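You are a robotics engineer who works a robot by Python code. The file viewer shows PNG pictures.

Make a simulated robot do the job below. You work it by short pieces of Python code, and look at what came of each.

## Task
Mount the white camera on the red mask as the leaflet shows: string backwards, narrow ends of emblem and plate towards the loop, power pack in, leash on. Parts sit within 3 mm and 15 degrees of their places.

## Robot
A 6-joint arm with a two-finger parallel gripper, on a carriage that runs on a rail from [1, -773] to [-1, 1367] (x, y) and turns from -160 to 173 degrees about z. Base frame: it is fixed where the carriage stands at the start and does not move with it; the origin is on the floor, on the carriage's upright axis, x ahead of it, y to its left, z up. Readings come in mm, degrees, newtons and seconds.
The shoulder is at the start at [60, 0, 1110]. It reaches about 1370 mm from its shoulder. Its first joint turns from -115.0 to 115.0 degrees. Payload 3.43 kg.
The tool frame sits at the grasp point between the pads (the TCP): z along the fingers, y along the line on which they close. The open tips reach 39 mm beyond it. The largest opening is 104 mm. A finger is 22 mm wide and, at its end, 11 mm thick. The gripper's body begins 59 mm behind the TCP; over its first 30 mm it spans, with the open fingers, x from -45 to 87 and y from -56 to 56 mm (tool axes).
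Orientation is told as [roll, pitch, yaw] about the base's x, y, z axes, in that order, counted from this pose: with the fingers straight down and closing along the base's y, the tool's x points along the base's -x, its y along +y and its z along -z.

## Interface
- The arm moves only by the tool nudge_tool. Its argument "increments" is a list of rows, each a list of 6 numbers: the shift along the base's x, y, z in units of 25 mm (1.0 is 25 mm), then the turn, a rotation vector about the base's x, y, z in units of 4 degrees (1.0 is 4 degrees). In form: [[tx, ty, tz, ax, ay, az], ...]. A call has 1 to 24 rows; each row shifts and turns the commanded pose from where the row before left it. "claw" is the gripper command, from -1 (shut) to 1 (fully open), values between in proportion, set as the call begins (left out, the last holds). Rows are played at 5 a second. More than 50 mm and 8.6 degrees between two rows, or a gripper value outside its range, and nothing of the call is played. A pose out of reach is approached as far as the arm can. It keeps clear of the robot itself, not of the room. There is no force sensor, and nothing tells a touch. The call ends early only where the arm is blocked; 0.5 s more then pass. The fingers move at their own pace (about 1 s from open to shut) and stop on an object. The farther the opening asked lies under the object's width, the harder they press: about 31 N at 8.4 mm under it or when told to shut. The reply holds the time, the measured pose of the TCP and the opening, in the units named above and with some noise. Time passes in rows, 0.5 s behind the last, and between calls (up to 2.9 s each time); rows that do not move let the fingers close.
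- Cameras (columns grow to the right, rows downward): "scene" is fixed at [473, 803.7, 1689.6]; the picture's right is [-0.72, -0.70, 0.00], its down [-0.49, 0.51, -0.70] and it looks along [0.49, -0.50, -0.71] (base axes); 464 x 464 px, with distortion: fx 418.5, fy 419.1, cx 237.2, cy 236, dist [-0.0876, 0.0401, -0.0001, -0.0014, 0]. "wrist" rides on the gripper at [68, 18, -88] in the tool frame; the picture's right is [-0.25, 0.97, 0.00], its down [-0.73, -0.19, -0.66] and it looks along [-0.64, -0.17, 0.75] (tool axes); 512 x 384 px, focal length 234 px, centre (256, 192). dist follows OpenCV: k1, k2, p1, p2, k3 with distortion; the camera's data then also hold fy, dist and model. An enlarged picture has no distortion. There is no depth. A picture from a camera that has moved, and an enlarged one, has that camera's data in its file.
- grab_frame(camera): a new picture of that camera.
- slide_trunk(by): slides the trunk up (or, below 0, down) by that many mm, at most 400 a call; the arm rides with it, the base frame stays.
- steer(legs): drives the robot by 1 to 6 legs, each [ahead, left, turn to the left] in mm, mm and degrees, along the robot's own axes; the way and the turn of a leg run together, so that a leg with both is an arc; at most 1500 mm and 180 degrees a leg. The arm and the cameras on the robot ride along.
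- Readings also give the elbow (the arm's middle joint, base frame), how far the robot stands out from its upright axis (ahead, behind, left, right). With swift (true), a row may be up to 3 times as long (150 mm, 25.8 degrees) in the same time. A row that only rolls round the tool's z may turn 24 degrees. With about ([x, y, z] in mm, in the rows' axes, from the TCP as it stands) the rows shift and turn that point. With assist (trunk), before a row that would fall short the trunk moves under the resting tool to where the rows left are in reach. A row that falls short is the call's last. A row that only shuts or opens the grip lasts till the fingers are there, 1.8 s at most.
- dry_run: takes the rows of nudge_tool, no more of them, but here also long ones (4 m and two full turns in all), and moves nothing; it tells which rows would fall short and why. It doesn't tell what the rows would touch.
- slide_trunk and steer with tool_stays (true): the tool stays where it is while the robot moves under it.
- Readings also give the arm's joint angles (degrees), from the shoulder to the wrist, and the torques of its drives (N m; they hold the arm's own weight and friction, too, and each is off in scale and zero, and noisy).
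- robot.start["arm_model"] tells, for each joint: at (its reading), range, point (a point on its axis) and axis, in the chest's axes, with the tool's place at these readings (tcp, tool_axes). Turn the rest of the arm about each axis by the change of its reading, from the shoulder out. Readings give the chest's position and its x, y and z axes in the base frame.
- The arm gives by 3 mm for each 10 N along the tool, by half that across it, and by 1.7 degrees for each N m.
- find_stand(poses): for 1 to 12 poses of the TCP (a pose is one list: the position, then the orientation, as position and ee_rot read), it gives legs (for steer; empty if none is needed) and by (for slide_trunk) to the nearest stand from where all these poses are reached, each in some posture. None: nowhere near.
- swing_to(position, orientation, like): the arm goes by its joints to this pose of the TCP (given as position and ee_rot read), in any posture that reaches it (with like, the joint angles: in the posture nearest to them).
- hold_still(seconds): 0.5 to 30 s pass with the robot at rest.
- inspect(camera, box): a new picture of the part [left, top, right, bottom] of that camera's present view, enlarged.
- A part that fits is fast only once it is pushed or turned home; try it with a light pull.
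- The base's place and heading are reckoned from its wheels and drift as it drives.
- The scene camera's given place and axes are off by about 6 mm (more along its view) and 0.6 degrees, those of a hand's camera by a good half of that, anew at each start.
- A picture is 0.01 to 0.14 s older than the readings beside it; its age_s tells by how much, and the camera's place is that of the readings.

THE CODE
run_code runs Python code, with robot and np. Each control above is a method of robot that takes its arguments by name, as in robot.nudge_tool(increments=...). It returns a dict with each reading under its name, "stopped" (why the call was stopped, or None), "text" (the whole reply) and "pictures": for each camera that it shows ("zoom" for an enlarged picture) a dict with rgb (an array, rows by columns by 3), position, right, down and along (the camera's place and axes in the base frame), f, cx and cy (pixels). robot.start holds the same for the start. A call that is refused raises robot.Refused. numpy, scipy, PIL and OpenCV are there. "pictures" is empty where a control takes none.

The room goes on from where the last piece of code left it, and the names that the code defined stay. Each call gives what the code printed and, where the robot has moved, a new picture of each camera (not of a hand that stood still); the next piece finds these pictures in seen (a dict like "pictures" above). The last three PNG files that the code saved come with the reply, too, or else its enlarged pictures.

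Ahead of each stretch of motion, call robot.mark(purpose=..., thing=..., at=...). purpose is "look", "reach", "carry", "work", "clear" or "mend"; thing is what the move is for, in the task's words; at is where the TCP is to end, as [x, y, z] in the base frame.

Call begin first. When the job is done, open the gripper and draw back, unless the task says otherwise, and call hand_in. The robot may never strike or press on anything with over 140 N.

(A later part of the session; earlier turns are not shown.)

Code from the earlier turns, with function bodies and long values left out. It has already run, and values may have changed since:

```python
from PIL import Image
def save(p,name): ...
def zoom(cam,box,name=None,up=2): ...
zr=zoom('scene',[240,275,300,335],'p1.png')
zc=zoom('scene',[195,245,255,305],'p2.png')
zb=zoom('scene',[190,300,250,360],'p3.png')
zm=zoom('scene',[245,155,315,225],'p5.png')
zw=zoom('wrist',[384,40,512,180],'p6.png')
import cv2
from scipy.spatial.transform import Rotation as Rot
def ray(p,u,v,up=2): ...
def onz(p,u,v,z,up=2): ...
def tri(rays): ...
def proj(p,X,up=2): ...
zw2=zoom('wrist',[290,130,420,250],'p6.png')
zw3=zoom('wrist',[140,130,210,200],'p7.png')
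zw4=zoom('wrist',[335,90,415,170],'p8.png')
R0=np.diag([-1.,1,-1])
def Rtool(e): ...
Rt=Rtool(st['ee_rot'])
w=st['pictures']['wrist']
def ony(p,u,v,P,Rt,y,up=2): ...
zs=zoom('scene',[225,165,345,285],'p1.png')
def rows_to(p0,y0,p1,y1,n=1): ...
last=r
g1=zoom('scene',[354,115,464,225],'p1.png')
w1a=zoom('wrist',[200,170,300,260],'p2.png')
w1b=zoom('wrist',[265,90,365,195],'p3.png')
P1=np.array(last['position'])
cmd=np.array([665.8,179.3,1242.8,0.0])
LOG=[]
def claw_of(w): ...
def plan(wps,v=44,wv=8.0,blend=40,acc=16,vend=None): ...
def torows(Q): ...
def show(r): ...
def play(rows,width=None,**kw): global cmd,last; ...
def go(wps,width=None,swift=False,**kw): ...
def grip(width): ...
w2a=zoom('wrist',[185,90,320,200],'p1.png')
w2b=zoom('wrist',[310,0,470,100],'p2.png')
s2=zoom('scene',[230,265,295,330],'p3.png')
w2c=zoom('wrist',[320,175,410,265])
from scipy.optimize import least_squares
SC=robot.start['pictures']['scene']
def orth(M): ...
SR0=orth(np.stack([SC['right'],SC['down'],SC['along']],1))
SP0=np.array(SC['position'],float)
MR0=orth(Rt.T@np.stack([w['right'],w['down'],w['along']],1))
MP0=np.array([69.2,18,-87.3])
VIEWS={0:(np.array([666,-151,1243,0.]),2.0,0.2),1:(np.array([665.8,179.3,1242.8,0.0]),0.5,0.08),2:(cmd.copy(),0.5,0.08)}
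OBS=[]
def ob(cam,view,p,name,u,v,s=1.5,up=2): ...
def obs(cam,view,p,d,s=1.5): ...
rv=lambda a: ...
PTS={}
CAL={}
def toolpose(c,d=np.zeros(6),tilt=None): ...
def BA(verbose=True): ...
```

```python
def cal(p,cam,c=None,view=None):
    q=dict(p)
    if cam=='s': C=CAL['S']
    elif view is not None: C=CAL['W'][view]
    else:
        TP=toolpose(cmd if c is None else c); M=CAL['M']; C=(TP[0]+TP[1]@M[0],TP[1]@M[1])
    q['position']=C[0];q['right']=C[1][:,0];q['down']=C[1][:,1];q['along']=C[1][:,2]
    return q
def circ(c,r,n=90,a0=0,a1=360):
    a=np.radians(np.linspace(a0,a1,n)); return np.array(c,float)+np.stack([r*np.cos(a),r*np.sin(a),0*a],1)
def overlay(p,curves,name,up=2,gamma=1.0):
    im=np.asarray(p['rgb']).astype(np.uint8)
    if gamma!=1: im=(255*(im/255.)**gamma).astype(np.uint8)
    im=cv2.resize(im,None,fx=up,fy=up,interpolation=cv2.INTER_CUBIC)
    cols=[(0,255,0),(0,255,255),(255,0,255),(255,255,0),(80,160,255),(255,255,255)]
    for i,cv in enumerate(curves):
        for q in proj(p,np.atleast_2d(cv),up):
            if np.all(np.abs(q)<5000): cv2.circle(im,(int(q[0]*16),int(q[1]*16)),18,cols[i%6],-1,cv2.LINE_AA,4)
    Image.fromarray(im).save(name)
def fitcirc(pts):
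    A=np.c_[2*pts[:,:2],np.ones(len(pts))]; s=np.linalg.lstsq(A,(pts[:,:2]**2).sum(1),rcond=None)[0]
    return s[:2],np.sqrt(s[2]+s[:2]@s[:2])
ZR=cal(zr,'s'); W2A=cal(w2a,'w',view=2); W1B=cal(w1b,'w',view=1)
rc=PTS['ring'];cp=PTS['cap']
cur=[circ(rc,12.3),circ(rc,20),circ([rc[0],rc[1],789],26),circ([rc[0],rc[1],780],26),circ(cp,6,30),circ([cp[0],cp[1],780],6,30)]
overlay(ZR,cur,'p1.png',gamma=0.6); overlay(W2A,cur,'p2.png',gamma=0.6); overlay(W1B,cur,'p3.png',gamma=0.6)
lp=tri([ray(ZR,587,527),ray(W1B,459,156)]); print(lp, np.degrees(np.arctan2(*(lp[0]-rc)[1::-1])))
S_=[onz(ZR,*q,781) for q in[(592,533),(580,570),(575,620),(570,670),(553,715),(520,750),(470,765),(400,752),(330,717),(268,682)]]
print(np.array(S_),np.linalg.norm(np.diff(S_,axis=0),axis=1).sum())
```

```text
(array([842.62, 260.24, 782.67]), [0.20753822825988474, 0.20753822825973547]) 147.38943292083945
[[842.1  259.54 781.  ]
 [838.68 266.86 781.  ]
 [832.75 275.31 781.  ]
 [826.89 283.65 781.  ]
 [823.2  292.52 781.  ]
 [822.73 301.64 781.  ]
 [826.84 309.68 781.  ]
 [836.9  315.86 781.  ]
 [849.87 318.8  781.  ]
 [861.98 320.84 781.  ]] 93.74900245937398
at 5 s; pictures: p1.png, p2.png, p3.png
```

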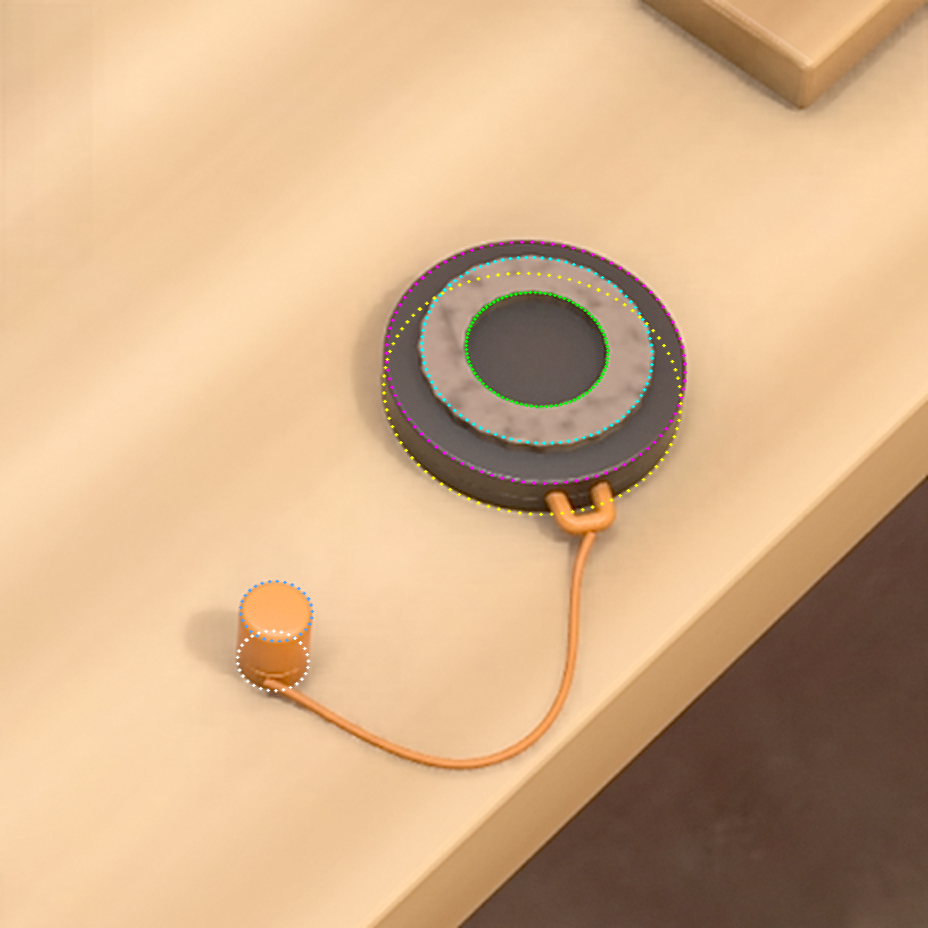

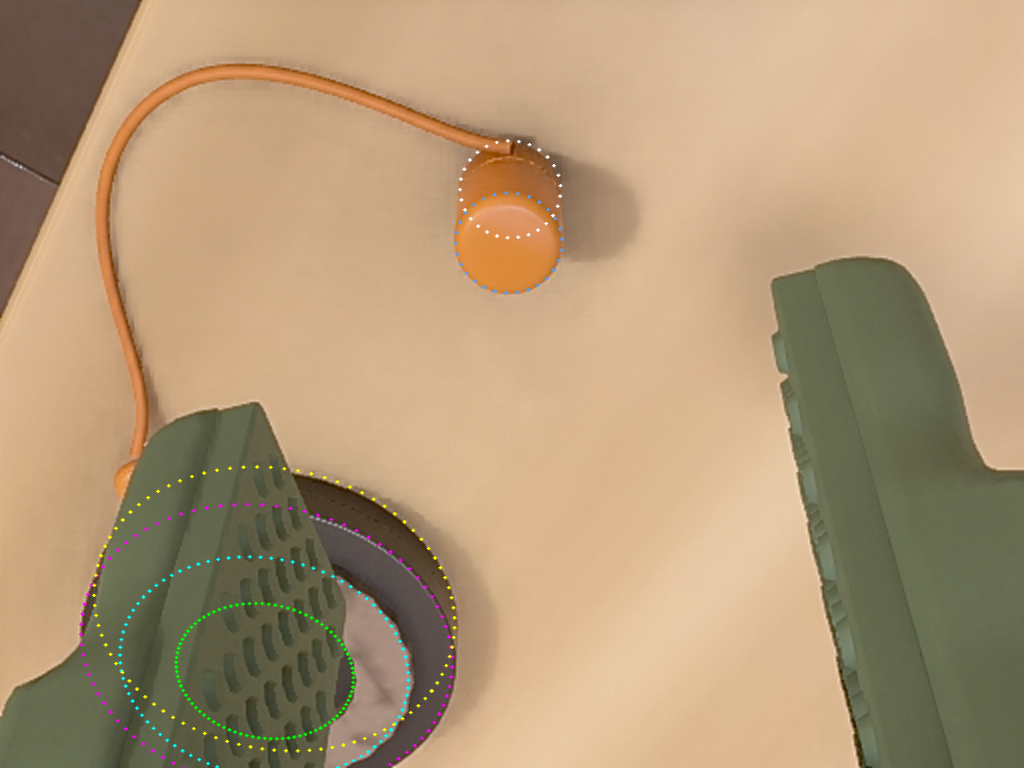

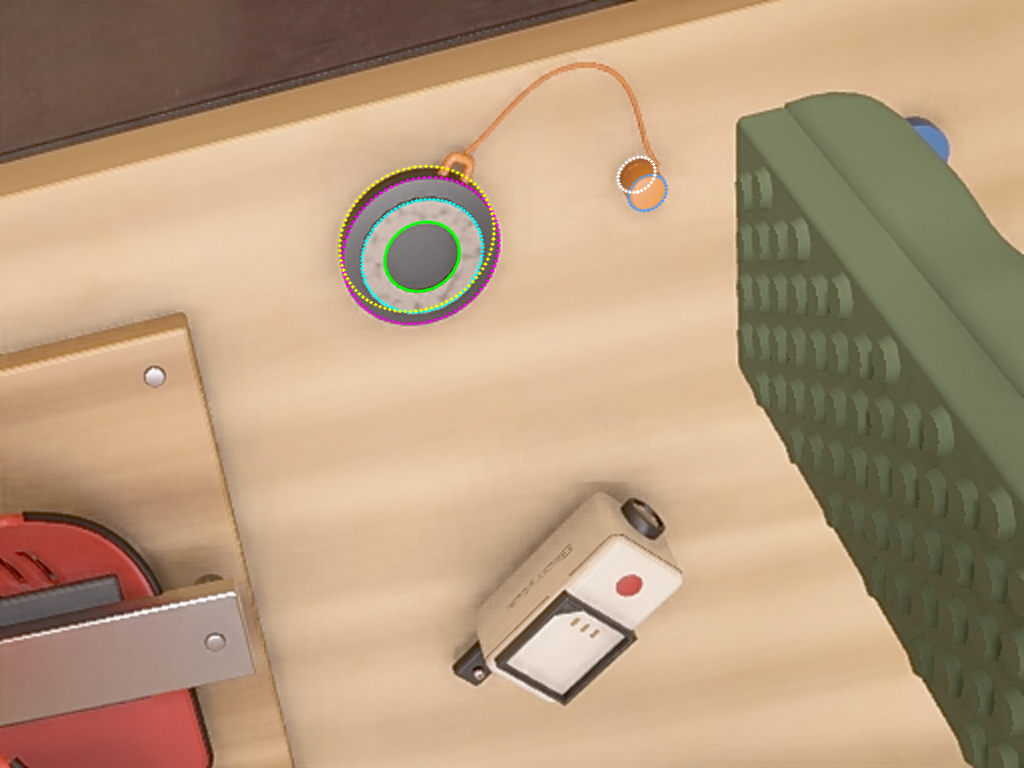

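```python
robot.mark(purpose='reach',thing='leash cap',at=[864.7,316.5,810])
r=go([[864.7,316.5,845,-43.5],[864.7,316.5,810,-43.5]],width=23,v=30,acc=12,vend=7,blend=20)
w3=zoom('wrist',[205,100,311,180],'p1.png')
s3=zoom('scene',[228,280,298,350],'p2.png')
```

```text
t 7.0 cmd [864.7 316.5 810.  -43.5] meas-cmd [-1.1  2.4  0. ] rot [0.2, 0.0, -43.4] w 22.9 tq [0.02, -75.84, 0.24, -6.43, -0.03, 0.07, 0.13] stop None
at 7 s; pictures: scene, wrist, p1.png, p2.png
```

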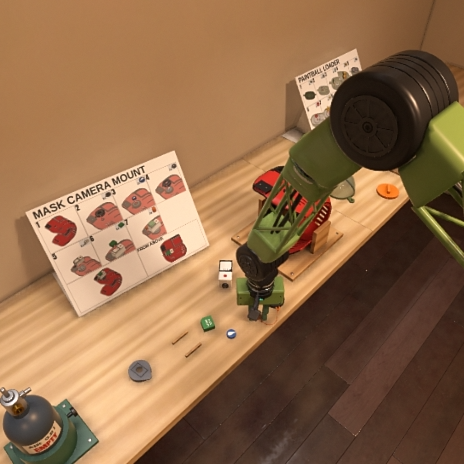

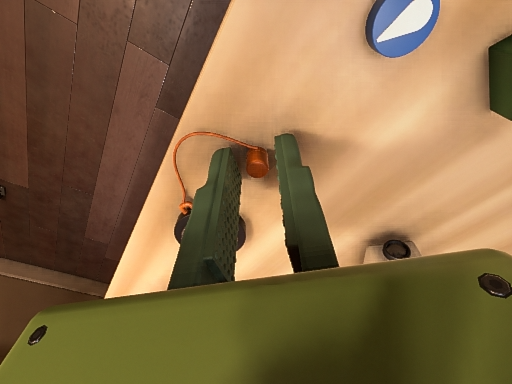

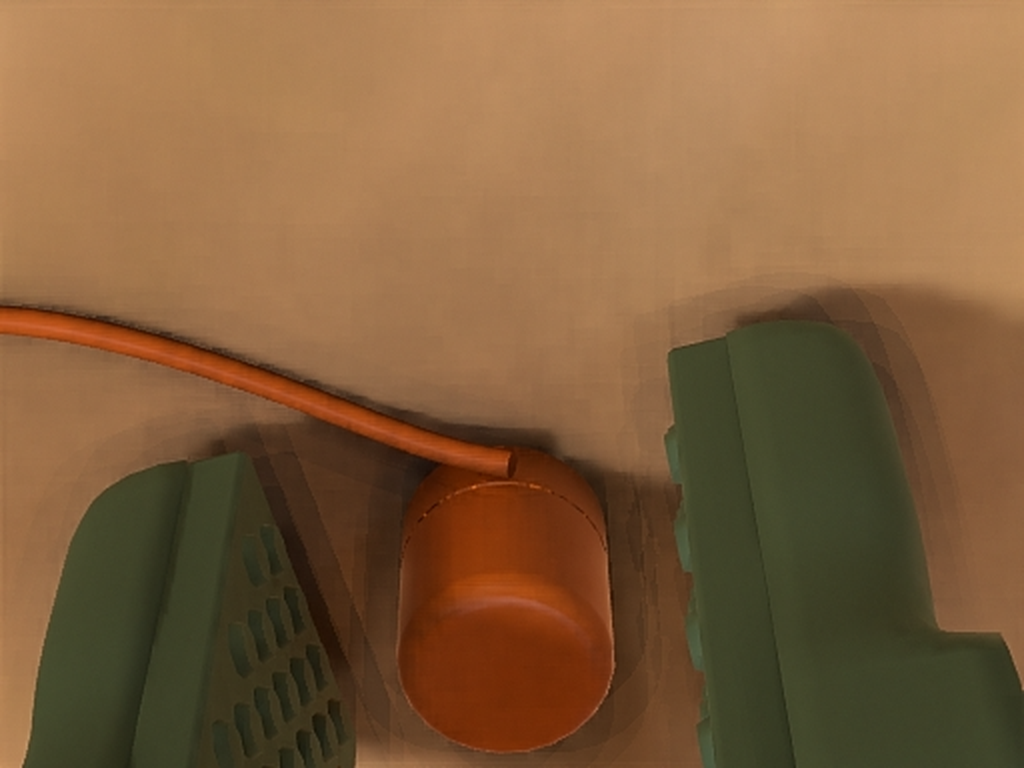

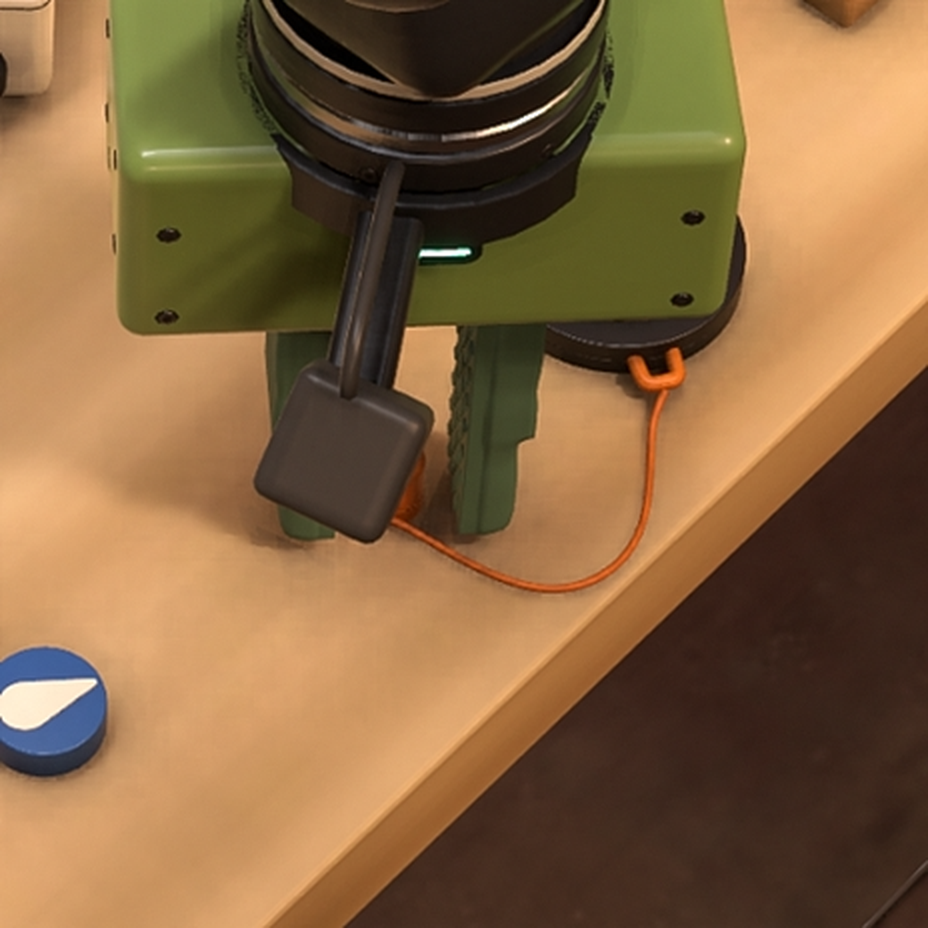

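```python
VIEWS[3]=(cmd.copy(),0.5,0.08)
ob('w',3,w3,('F',1,-1,23.0),243,452,3); ob('w',3,w3,('F',1,1,23.0),668,351,3)
ob('s',3,s3,('F',1,-1,23.0),460,534,2); ob('s',3,s3,('F',1,1,23.0),333,539,2)
ob('w',3,w3,'cap',506,666,4)
w3b=zoom('wrist',[350,0,456,80],'p1.png')
BA(['cap','ring','stud','pkb2'])
W3=cal(w3,'w',view=3); cp=PTS['cap']
overlay(W3,[circ(cp,6,30),circ([cp[0],cp[1],780.8],6,30)],'p2.png',gamma=0.6)
```

```text
scene [ 4.34  2.44  1.05 -0.79 -0.28 -0.39] 
mount [ 1.13  0.08 -0.21 -0.05 -0.09  0.11] sd [0.43 0.33 0.7  0.12 0.16 0.09] 
finger [-0.44  0.81] {23.0: np.float64(24.3), 39.8: np.float64(27.6), 103.9: np.float64(39.0)} tilt [ 0.02 -0.  ] rms 0.4165128597479314
view 0 [-0.25 -0.01 -0.19  0.02  0.08 -0.06]
view 1 [-0.03 -0.1  -0.12 -0.    0.03 -0.01]
view 2 [ 0.36 -0.27  0.46 -0.03 -0.04  0.04]
view 3 [-0.33  0.38 -0.3   0.    0.   -0.  ]
  big ('w', 1, 'bayRL') [-0.03  3.  ]
cap [865.13 316.15 794.99] [0.53 0.64 1.25]
pkb2 [921.63 414.7  780.65] [0.74 0.56 1.32]
ring [869.69 242.78 793.  ] [0.65 0.74 1.22]
stud [988.46  76.65 996.02] [1.05 0.97 1.23]
at 7 s; pictures: p1.png, p2.png
```

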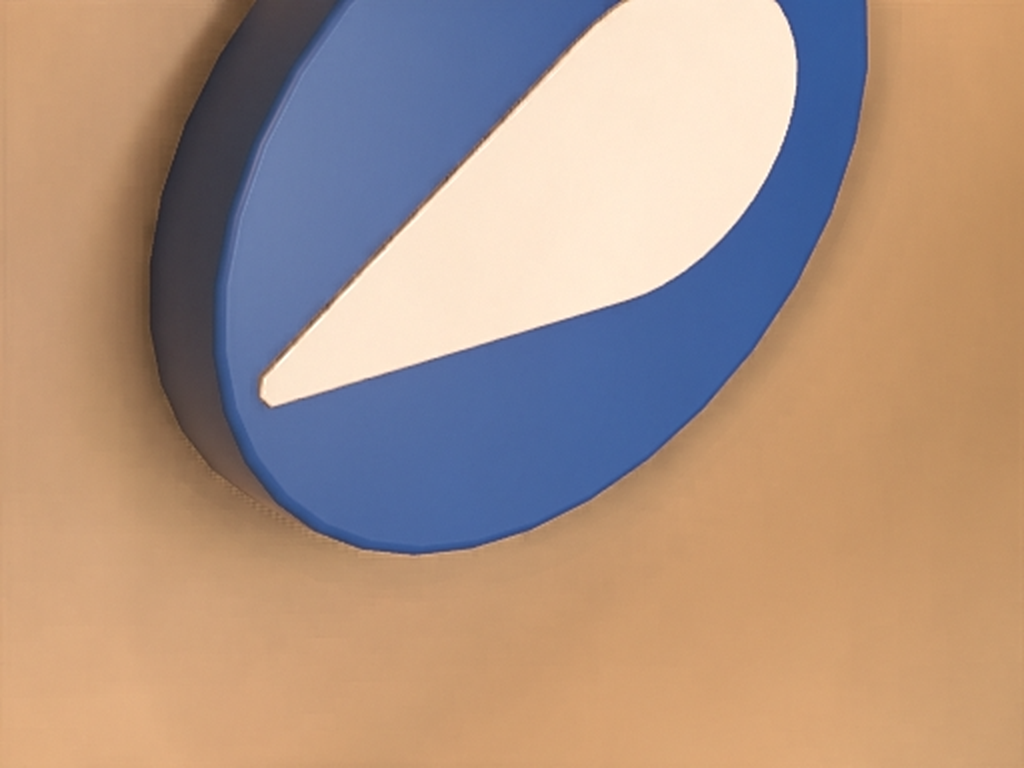

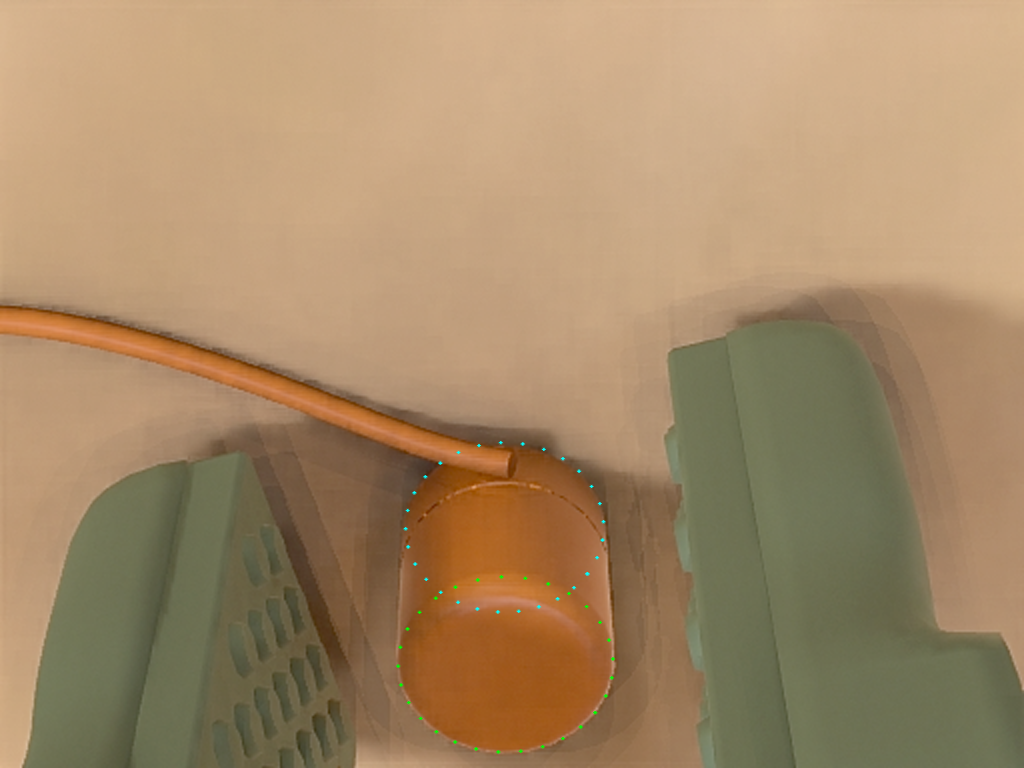

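```python
tip=lambda w:39-0.182*(104-w)
grip(5)
robot.mark(purpose='carry',thing='leash cap',at=[869.7,242.8,819])
r=go([[864.7,316.5,838,-43.5],[869.7,242.8,838,-43.5],[869.7,242.8,819,-43.5]],v=24,acc=10,vend=6,blend=14)
w4=zoom('wrist',[170,70,340,230],'p1.png')
s4=zoom('scene',[240,265,310,335],'p2.png')
```

```text
t 8.0 cmd [864.7 316.5 810.  -43.5] meas-cmd [-1.1  2.4 -0.1] rot [0.2, 0.0, -43.4] w 12.0 tq [0.24, -75.59, -0.2, -6.35, -0.12, 0.08, 0.21] stop None
t 10.0 cmd [869.7 242.8 819.  -43.5] meas-cmd [-1.4  0.6  0.6] rot [0.2, 0.0, -43.4] w 12.0 tq [-0.43, -75.45, -0.04, -6.62, -0.04, -0.07, 0.24] stop None
at 10 s; pictures: scene, wrist, p1.png, p2.png
```

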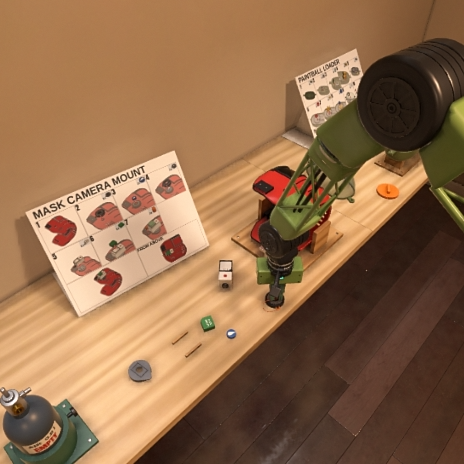

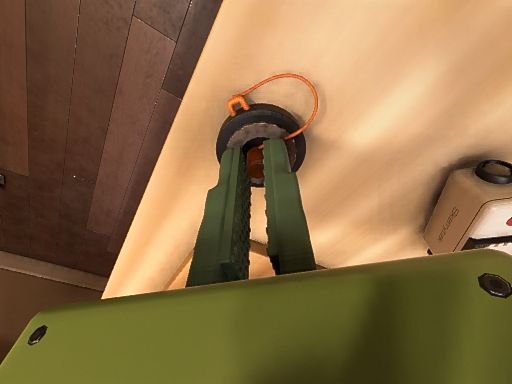

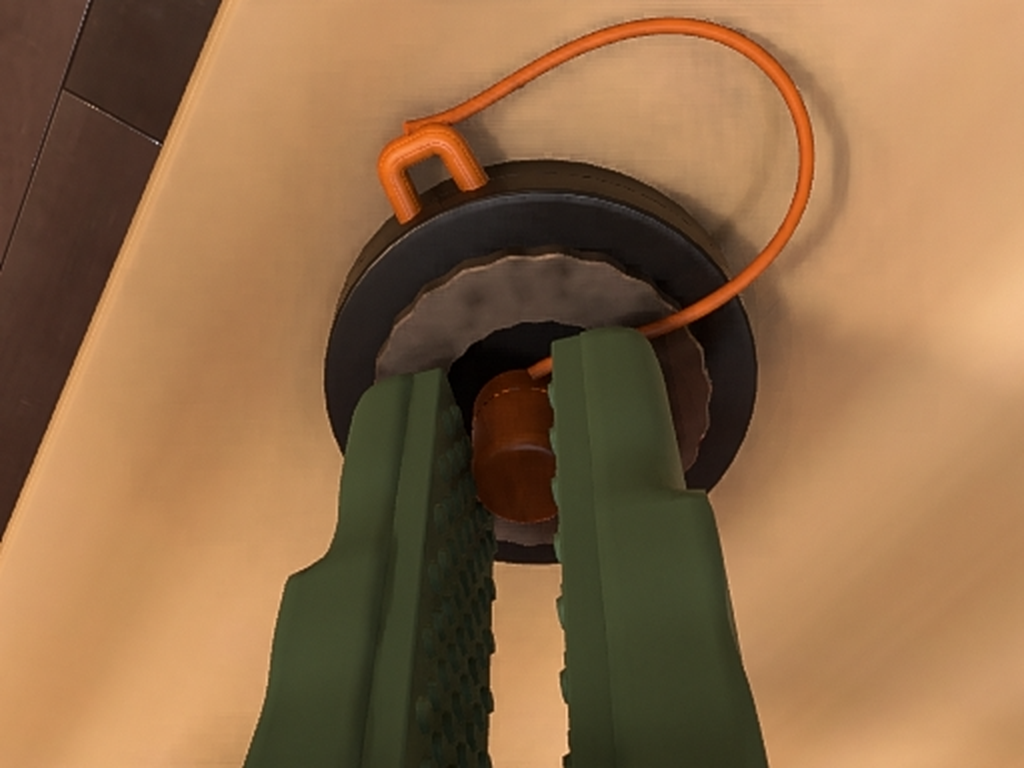

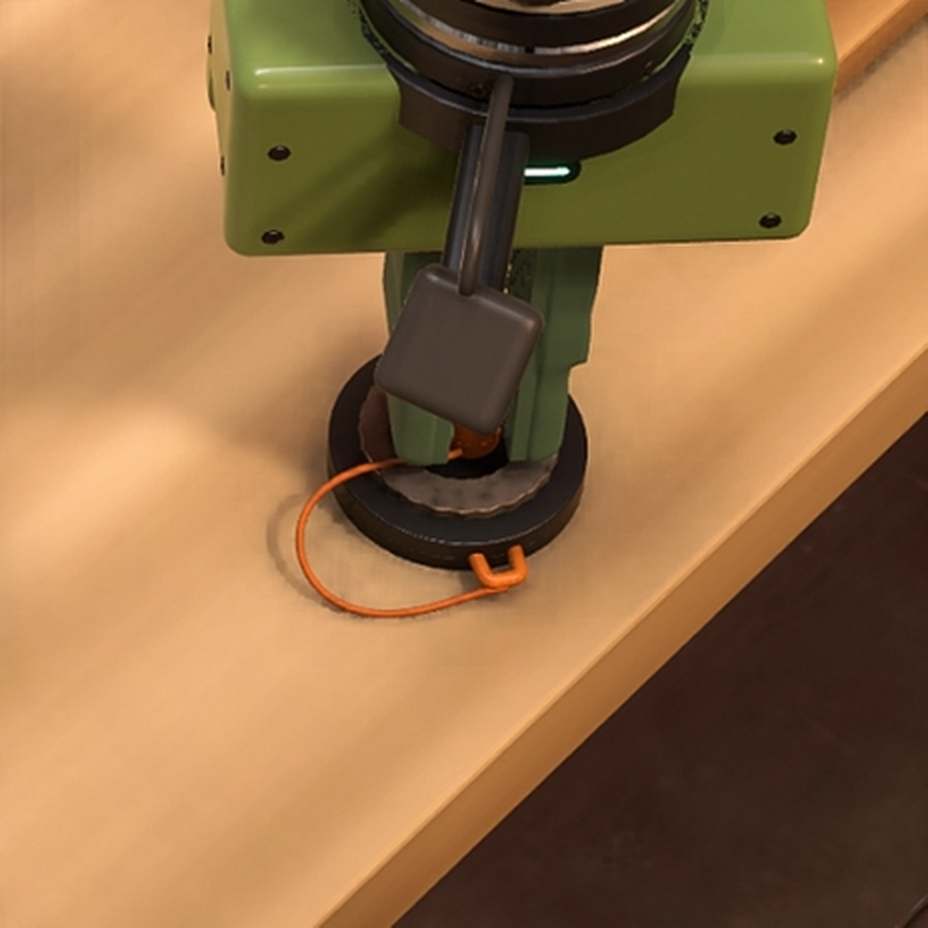

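```python
W4=cal(w4,'w'); S4=cal(s4,'s')
pts=np.array([onz(W4,*q,789.7) for q in[(324,375),(345,300),(400,241),(480,203),(560,194),(640,213),(700,250),(757,380),(740,450),(530,563)]])
c4,r4=fitcirc(pts); print(c4,r4,np.linalg.norm(pts[:,:2]-c4,axis=1))
st_=[tri([ray(W4,*a),ray(S4,*b)]) for a,b in[((415,137),(503,582)),((533,374),(461,452)),((740,283),(335,478)),((806,170),(300,545)),((670,25),(390,613))]]
for s_ in st_: d=s_[0][:2]-c4; print(s_,np.hypot(*d),np.degrees(np.arctan2(d[1],d[0])))
cur=[circ([*c4,793],12.3),circ([*c4,793],20),circ([*c4,789.7],26),circ([*c4,781],26),circ([870,242.6,804],6,30),circ([870,242.6,790],6,30)]
overlay(W4,cur,'p1.png',gamma=0.5); overlay(S4,cur,'p2.png',gamma=0.5)
```

```text
[871.92 243.83] 25.82446594540386 [26.07 26.06 25.72 25.59 25.7  25.73 25.92 25.94 26.   25.5 ]
(array([843.96, 260.65, 783.56]), [1.0975564460144593, 1.0975564460144152]) 32.63639461366729 148.96387815213393
(array([867.59, 246.65, 791.45]), [1.2228799272506246, 1.2228799272506823]) 5.176314768905666 146.92250490648127
(array([879.96, 270.13, 794.45]), [0.4610324715228012, 0.461032471523014]) 27.506125681388358 73.01539896867824
(array([880.42, 281.21, 784.25]), [2.0209280982759177, 2.0209280982762743]) 38.33305528885581 77.19425533223526
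(array([856.82, 284.32, 787.35]), [3.7100043063866575, 3.710004306386888]) 43.215775065972466 110.45818734585107
at 10 s; pictures: p1.png, p2.png
```

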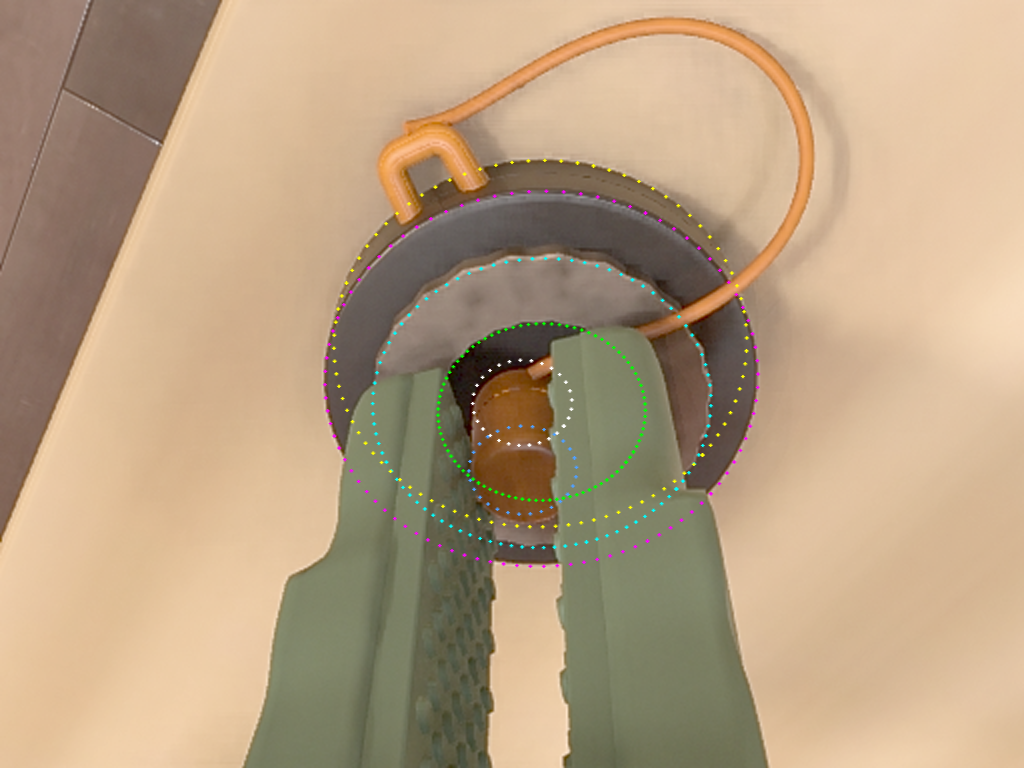

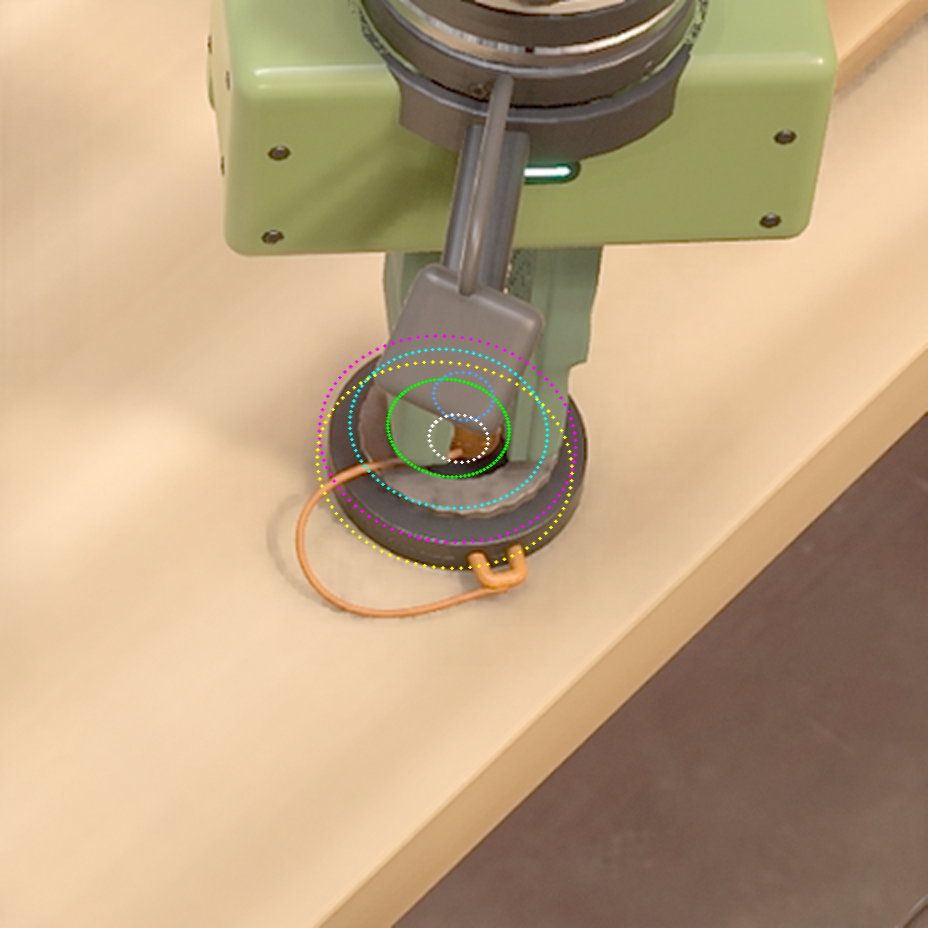

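```python
def BA(verbose=True,vshow=99):
    isF=lambda n:not isinstance(n,str)
    names=sorted({o[2] for o in OBS if not isF(o[2])})
    def key(o): return (o[0],o[1]) if (o[0]=='w')!=o[2].startswith('T') else (o[0],0)
    names=[n for n in names if len({key(o) for o in OBS if o[2]==n})>=2]
    vs=sorted(VIEWS); O=[o for o in OBS if isF(o[2]) or o[2] in names]; b=18
    ni={n:i for i,n in enumerate(names)}; vi={v:i for i,v in enumerate(vs)}
    iS=np.array([o[0]=='s' for o in O]); iv=np.array([vi.get(o[1],0) for o in O]); iF=np.array([isF(o[2]) for o in O])
    iT=np.array([isF(o[2]) or o[2].startswith('T') for o in O]); ip=np.array([0 if isF(o[2]) else ni[o[2]] for o in O])
    FF=np.array([o[2][1:] if isF(o[2]) else (0,0,0) for o in O],float); UV=np.array([o[3:5] for o in O]); SG=np.array([o[5] for o in O])
    VS=np.array([[VIEWS[v][1]]*3+[VIEWS[v][2]]*3 for v in vs]); VC=np.array([VIEWS[v][0] for v in vs]); RZ=rv(np.c_[0*VC[:,:2],VC[:,3]])
    def unpack(x): return x[:6],x[6:12],x[12:16],x[16:18],x[b:b+6*len(vs)].reshape(-1,6),x[b+6*len(vs):].reshape(-1,3)
    def cams(x):
        s,m,f,t,vd,pt=unpack(x)
        S=(SP0+s[:3],rv(s[3:])@SR0); M=(MP0+m[:3],rv(m[3:])@MR0)
        TPp=VC[:,:3]+vd[:,:3]; TPR=rv(vd[:,3:])@RZ@rv([t[0],t[1],0])@R0
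        Wp=TPp+TPR@M[0]; WR=TPR@M[1]
        Cp=np.where(iS[:,None],S[0],Wp[iv]); CR=np.where(iS[:,None,None],S[1],WR[iv])
        return S,M,TPp,TPR,Wp,WR,Cp,CR
    def res(x):
        s,m,f,t,vd,pt=unpack(x); S,M,TPp,TPR,Wp,WR,Cp,CR=cams(x)
        X=np.where(iF[:,None],np.c_[FF[:,0]*(11+f[0]),FF[:,1]*(FF[:,2]/2+f[1]),39+f[2]-(0.182+f[3])*(104-FF[:,2])],pt[ip])
        X=np.where(iT[:,None],TPp[iv]+np.einsum('nij,nj->ni',TPR[iv],X),X)
        q=np.einsum('nij,ni->nj',CR,X-Cp)
        return np.r_[((q[:,:2]/q[:,2:]-UV)/SG[:,None]).ravel(),s/[7,7,7,.6,.6,.6],m/[3,3,3,.4,.4,.4],(f-[0,.7,0,0])/[.7,.7,.6,.01],t/0.15,(vd/VS).ravel()]
    x0=np.zeros(b+6*len(vs)+3*len(names)); S,M,TPp,TPR,Wp,WR,Cp,CR=cams(x0); p0=[]
    for n in names:
        rs=[]
        for k,o in enumerate(O):
            if o[2]==n:
                d=CR[k]@[*UV[k],1]; d/=np.linalg.norm(d); c=Cp[k]
                if iT[k]: d=TPR[iv[k]].T@d; c=TPR[iv[k]].T@(c-TPp[iv[k]])
                rs.append((c,d))
        p0+=list(tri(rs)[0])
    x0[b+6*len(vs):]=p0
    sol=least_squares(res,x0,loss='soft_l1',f_scale=2,x_scale='jac')
    s,m,f,t,vd,pt=unpack(sol.x); S,M,TPp,TPR,Wp,WR,Cp,CR=cams(sol.x)
    sds=unpack(np.sqrt(np.diag(np.linalg.inv(sol.jac.T@sol.jac))))
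    CAL.update(S=S,M=M,TP={v:(TPp[i],TPR[i]) for v,i in vi.items()},W={v:(Wp[i],WR[i]) for v,i in vi.items()},tilt=t,f=f); PTS.update(dict(zip(names,pt)))
    rr=res(sol.x)[:2*len(O)].reshape(-1,2)
    print('scene',s,'mount',m,'sd',sds[1],'\nfinger',f,'tilt',t,'rms',np.sqrt((rr**2).mean()))
    for v in vs[-vshow:]: print('view',v,'true-prior',vd[vi[v]],'true-cmd',TPp[vi[v]]-VCMD[v][:3],'prior-cmd',VIEWS[v][0][:3]-VCMD[v][:3])
    for o,q in zip(O,rr):
        if np.abs(q).max()>2.5: print('  big',o[:3],q)
    for n in names:
        if verbose is True or (verbose and n in verbose): print(n,pt[ni[n]],sds[5][ni[n]])
VCMD={v:VIEWS[v][0].copy() for v in VIEWS}; VCMD[4]=cmd.copy()
reads={0:robot.start['position'],1:P1,2:LOG[0][1],3:LOG[1][1],4:LOG[3][1]}
for v,p in ((0,zw),(1,w1a),(2,w2a),(3,w3),(4,w4)):
    Rc=orth(np.stack([p['right'],p['down'],p['along']],1)); Rtl=Rc@MR0.T; Pt=p['position']-Rtl@MP0
    print(v,'from cam',Pt-VCMD[v][:3],Rot.from_matrix(Rtl@R0.T).as_euler('xyz',degrees=True),'read',np.array(reads[v])-VCMD[v][:3])
    VIEWS[v]=(np.r_[reads[v],VCMD[v][3]],2.0 if v==0 else 0.8,0.2 if v==0 else 0.1)
OBS=[o for o in OBS if not(o[2]=='bayRL' and o[1]==1)]
obs('s',2,s2,dict(Ts1=(123,227),Ts2=(122,325),Ts3=(724,208),Ts4=(711,306)),1)
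obs('s',3,s3,dict(Ts1=(168,235),Ts2=(166,316),Ts3=(692,218),Ts4=(681,299)),1)
obs('s',4,s4,dict(Ts1=(278,152),Ts2=(272,237),Ts3=(784,136),Ts4=(770,220)),1)
wf=robot.start['pictures']['wrist']
ob('w',0,wf,'Ts4',37.5,335,0.7,up=1); ob('w',0,wf,'Ts2',495,285.5,0.7,up=1)
ob('w',4,w4,('F',1,-1,12.0),444,367,3); ob('w',4,w4,('F',1,1,12.0),551,341,3)
ob('s',4,s4,('F',1,-1,12.0),508,461,2); ob('s',4,s4,('F',1,1,12.0),447,463,2)
ob('w',4,w4,'ring',*proj(W4,[*c4,793]),2)
BA(['cap','ring','stud','pkb2','Ts1','Ts2','Ts3','Ts4'])
```

```text
0 from cam [-0.28  0.43  0.35] [ 0.1  0.1 -0.1] read [ 0.6 -0.1  0.5]
1 from cam [ 0.26 -0.07 -1.23] [0.11 0.16 0.05] read [ 0.6  1.3 -0.5]
2 from cam [0.17 1.67 0.58] [  0.26   0.11 -43.58] read [0.2 1.4 0.6]
3 from cam [-0.05  2.3  -0.38] [  0.31  -0.02 -43.41] read [-1.1  2.4  0. ]
4 from cam [-1.62  0.66 -0.22] [  0.28   0.03 -43.49] read [-1.4  0.6  0.6]
scene [ 5.01  1.68  1.17 -0.69 -0.24 -0.34] mount [ 0.7  -0.16  0.04 -0.11 -0.01  0.08] sd [0.47 0.34 0.7  0.13 0.18 0.1 ] 
finger [-0.46  0.65  0.01  0.  ] tilt [ 0.04 -0.  ] rms 0.4061167984464757
view 0 true-prior [-0.26  0.42 -0.34  0.04  0.08 -0.05] true-cmd [0.34 0.32 0.16] prior-cmd [ 0.6 -0.1  0.5]
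view 1 true-prior [ 0.   -0.26  0.03 -0.01  0.01 -0.01] true-cmd [ 0.6   1.04 -0.47] prior-cmd [ 0.6  1.3 -0.5]
view 2 true-prior [ 0.06  0.   -0.02 -0.02 -0.06  0.04] true-cmd [0.26 1.4  0.58] prior-cmd [0.2 1.4 0.6]
view 3 true-prior [ 0.51  0.01  0.14  0.01 -0.01 -0.02] true-cmd [-0.59  2.41  0.14] prior-cmd [-1.1  2.4  0. ]
view 4 true-prior [-0.62  0.16 -0.11  0.    0.04  0.03] true-cmd [-2.02  0.76  0.49] prior-cmd [-1.4  0.6  0.6]
Ts1 [ 25.16  46.92 -94.45] [2.6  0.43 3.27]
Ts2 [ 23.76  46.8  -68.27] [0.49 0.3  0.7 ]
Ts3 [ 24.74 -46.72 -93.64] [2.74 0.75 3.45]
Ts4 [ 23.83 -46.89 -68.18] [0.45 0.32 0.69]
cap [865.18 317.71 794.75] [0.61 0.67 1.29]
pkb2 [921.53 416.28 780.78] [0.84 0.63 1.4 ]
ring [869.99 244.28 792.75] [0.66 0.74 1.28]
stud [988.7   78.32 995.33] [1.1  1.06 1.3 ]
at 10 s; pictures: none, as the robot has not moved
```

```python
robot.mark(purpose='clear',thing='leash cap',at=[869.7,242.8,819])
grip(20)
robot.mark(purpose='reach',thing='ring with the string',at=[871.2,243.3,813.2])
x,y=871.2,243.3
r=play(torows(np.array([cmd,[870,243,828,-44],[870.4,243.1,831,-48],[870.9,243.2,830,-53],[x,y,825,-55],[x,y,819,-55],[x,y,815,-55],[x,y,813.2,-55]])),width=62)
w5=zoom('wrist',[170,50,340,210],'p1.png')
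s5=zoom('scene',[240,265,310,335],'p2.png')
```

```text
t 10.6 cmd [869.7 242.8 819.  -43.5] meas-cmd [-1.5  0.6  0.6] rot [0.2, 0.0, -43.4] w 19.8 tq [-0.62, -75.16, 0.08, -6.79, -0.08, 0.1, 0.25] stop None
t 12.4 cmd [871.2 243.3 813.2 -55. ] meas-cmd [0.9 1.4 0. ] rot [0.1, -0.1, -54.7] w 62.2 tq [-0.4, -76.18, 0.23, -7.0, -0.06, -0.03, 0.21] stop None
at 12 s; pictures: scene, wrist, p1.png, p2.png
```

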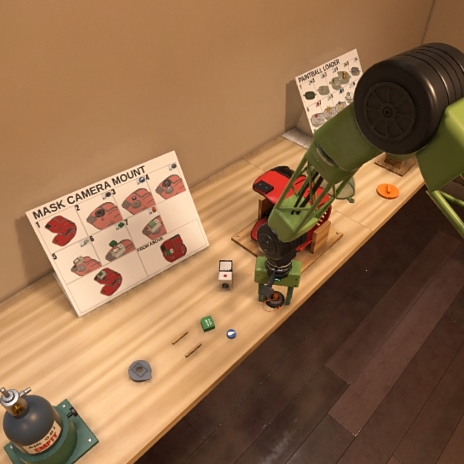

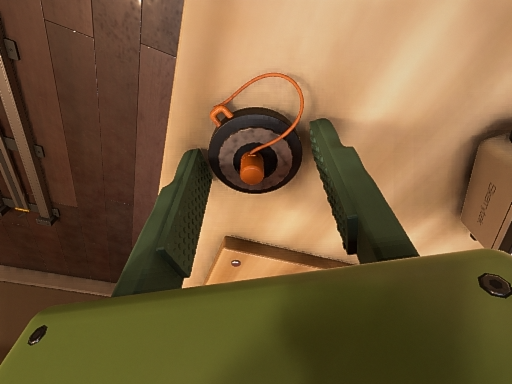

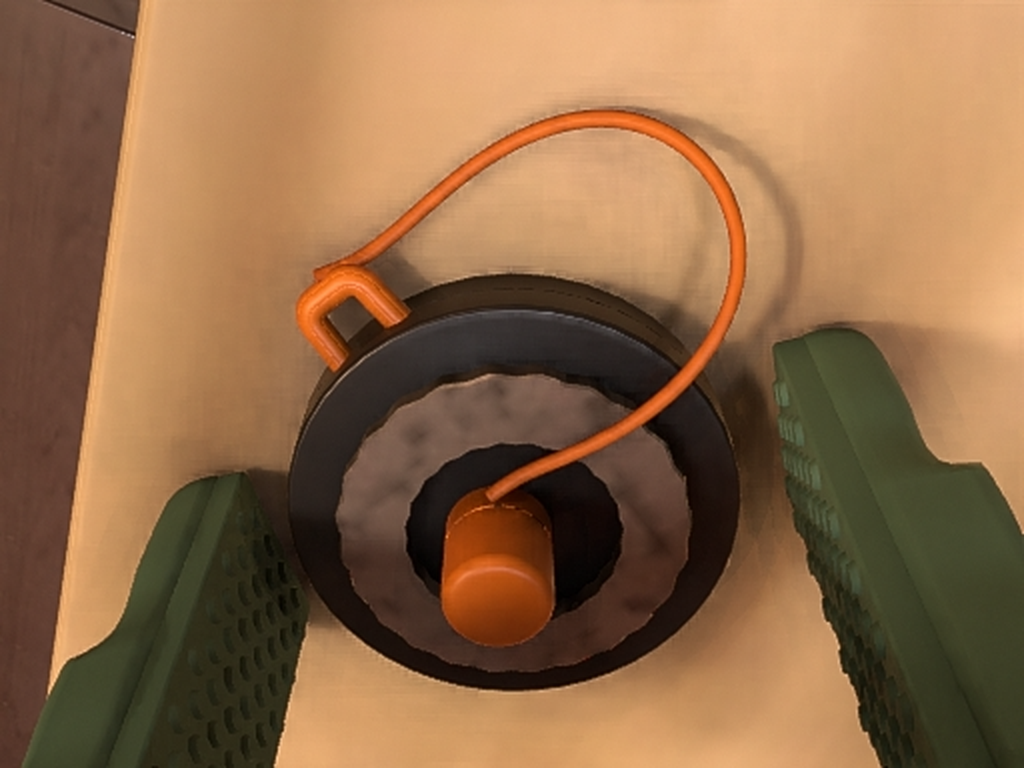

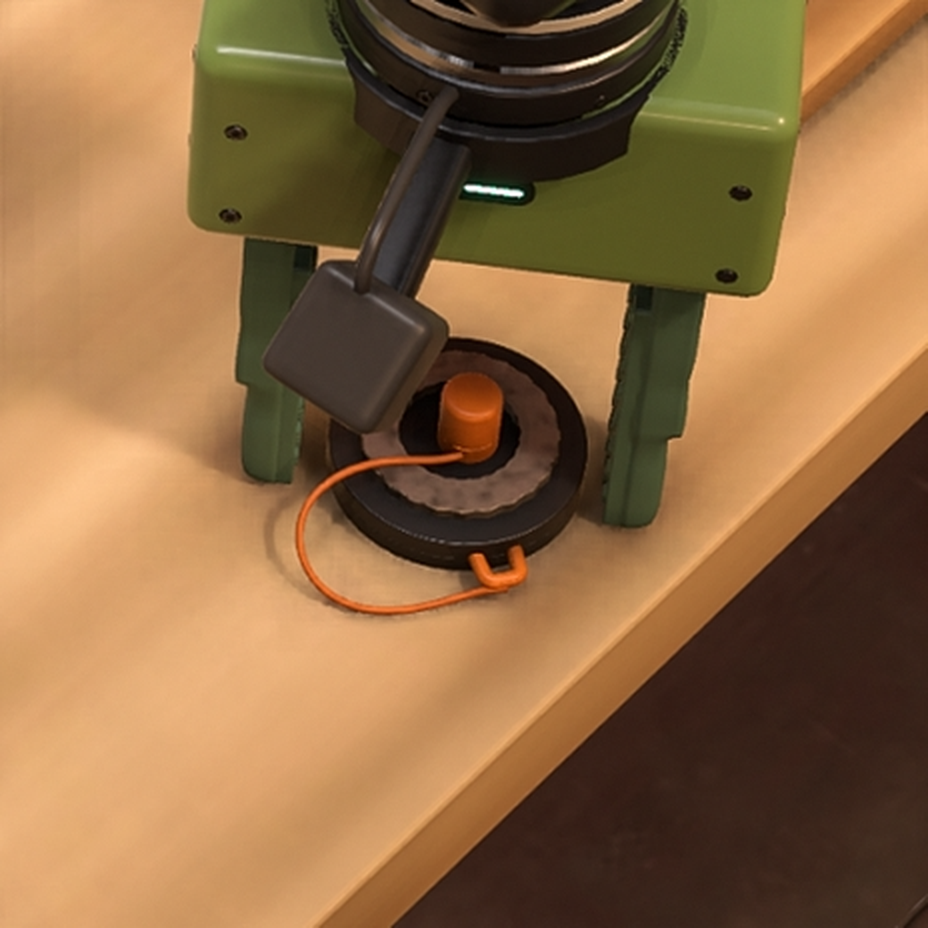

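```python
from scipy.ndimage import map_coordinates, gaussian_filter
def now(): return np.r_[last['position'],last['ee_rot'][2]]
def addview(v,sp=0.7,sr=0.12):
    VCMD[v]=cmd.copy(); c=now(); c[3]=(c[3]-cmd[3]+180)%360-180+cmd[3]; VIEWS[v]=(c,sp,sr)
def edges(p,c,r,arcs=((0,360),),rng=1.2,sign=0,step=3,thr=3,gamma=0.6):
    im=gaussian_filter(255*(np.asarray(p['rgb'],float)/255)**gamma,(0.8,0.8,0))
    out=[]; t=np.linspace(-rng,rng,49)
    for a0,a1 in arcs:
        for a in np.radians(np.arange(a0,a1,step)):
            n=np.array([np.cos(a),np.sin(a),0]); X=np.array(c,float)+(r+t)[:,None]*n; q=proj(p,X,1)
            if q.min()<2 or q[:,0].max()>im.shape[1]-3 or q[:,1].max()>im.shape[0]-3: continue
            v=np.stack([map_coordinates(im[...,k],[q[:,1],q[:,0]],order=3,prefilter=False) for k in range(3)],1)
            g=np.gradient(v,axis=0)/np.linalg.norm(q[1]-q[0])
            m=np.linalg.norm(g,axis=1) if sign==0 else sign*g.sum(1)/1.7
            i=np.argmax(m)
            if 0<i<48 and m[i]>thr: out.append(X[i])
    return np.array(out)
def fitc(p,c,r,fixr=False,rng=1.5,**kw):
    c=np.array(c,float)
    for rg in (rng,rng*0.6):
        E=edges(p,c,r,rng=rg,**kw)
        s=least_squares(lambda x:np.linalg.norm(E[:,:2]-x[:2],axis=1)-(r if fixr else x[2]),[c[0],c[1],r],loss='cauchy',f_scale=0.15)
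        c[:2]=s.x[:2]; r=r if fixr else s.x[2]
    print('  fit',c,'r %.2f'%r,'n',len(E),'med res %.2f'%np.median(np.abs(s.fun)))
    return c,r
addview(5); W5=cal(w5,'w',now())
c5,_=fitc(W5,[870,244.3,792.75],20,rng=2); fitc(W5,c5,12.3,arcs=((20,230),))
ob('w',5,w5,'ring',*proj(W5,c5),1.5)
obs('s',5,s5,dict(Ts1=(235,132),Ts2=(231,215),Ts3=(740,192),Ts4=(726,275)),1)
ob('w',5,w5,('F',1,-1,62.0),246,472,3); ob('w',5,w5,('F',1,1,62.0),772,345,3)
ob('s',5,s5,('F',1,-1,62.0),603,522,2); ob('s',5,s5,('F',1,1,62.0),291,483,2)
BA(['ring','stud'],2)
robot.mark(purpose='reach',thing='ring with the string',at=[871.2,243.3,813.2])
grip(42)
w6=zoom('wrist',[170,50,340,210],'p1.png')
W6=cal(w6,'w',now()); c6,_=fitc(W6,c5+[0.8,1,0],20,rng=2); print('ring-TCP',c6-now()[:3])
lp=onz(W6,322+6,268,784)
```

```text
fit [871.38 244.23 792.75] r 20.17 n 119 med res 0.11
  fit [871.46 244.05 792.75] r 12.37 n 69 med res 0.07
scene [ 4.55  1.73  1.11 -0.69 -0.28 -0.33] mount [ 0.76 -0.21  0.1  -0.12 -0.04  0.07] sd [0.46 0.34 0.69 0.13 0.17 0.1 ] 
finger [-0.47  0.64  0.    0.  ] tilt [ 0.04 -0.01] rms 0.40446754947332336
view 4 true-prior [-0.25  0.23  0.07  0.02  0.04  0.03] true-cmd [-1.65  0.83  0.67] prior-cmd [-1.4  0.6  0.6]
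view 5 true-prior [-0.83 -0.12 -0.4  -0.04 -0.06  0.01] true-cmd [ 0.07  1.28 -0.4 ] prior-cmd [0.9 1.4 0. ]
ring [870.45 244.28 792.69] [0.54 0.65 1.15]
stud [989.05  78.28 995.44] [1.05 1.02 1.26]
t 13.1 cmd [871.2 243.3 813.2 -55. ] meas-cmd [ 0.9  1.5 -0.1] rot [0.1, -0.1, -54.7] w 52.7 tq [0.28, -76.16, 0.13, -6.94, -0.19, 0.07, 0.12] stop None
  fit [872.07 244.78 792.75] r 20.23 n 119 med res 0.11
ring-TCP [ -0.03  -0.02 -20.35]
at 13 s; pictures: scene, wrist, p1.png
```

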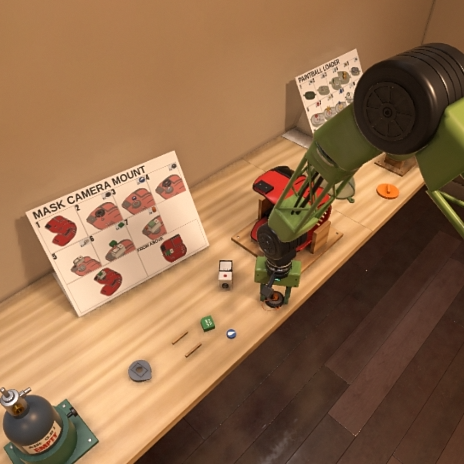

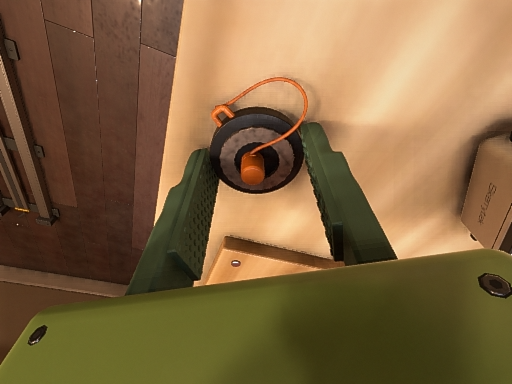

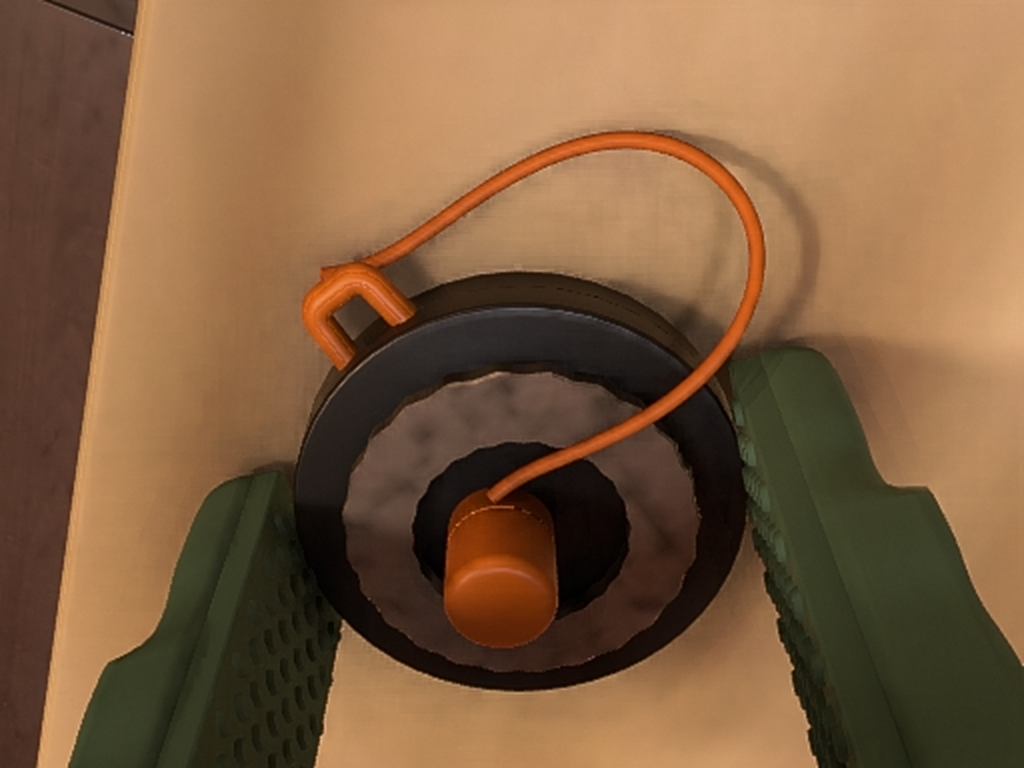

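```python
for zz in (785,786):
    a=onz(W6,343,360,zz);b=onz(W6,405,317,zz);m=onz(W6,336,284,zz)
    print([np.degrees(np.arctan2(*(q-c6)[1::-1])) for q in((a+b)/2,m)])
robot.mark(purpose='carry',thing='ring with the string',at=[989,92,1062])
r=go([[871.2,243.3,900,-55],[905,215,1085,-85],[985,125,1085,-110],[989,92,1062,-113]],v=42,acc=9,blend=[60,90,35])
w7=zoom('wrist',[150,20,380,230],'p1.png')
s7=zoom('scene',[250,140,320,210],'p2.png')
```

```text
[np.float64(148.5258877361745), np.float64(146.79322492098183)]
[np.float64(147.68878596727666), np.float64(146.1554569216226)]
t 16.7 cmd [ 989.   92. 1062. -113.] meas-cmd [-1.1  0.2 -0.1] rot [0.1, -0.2, -112.9] w 52.7 tq [-1.19, -78.61, 0.48, -14.21, 0.02, 0.18, 0.36] stop None
at 17 s; pictures: scene, wrist, p1.png, p2.png
```

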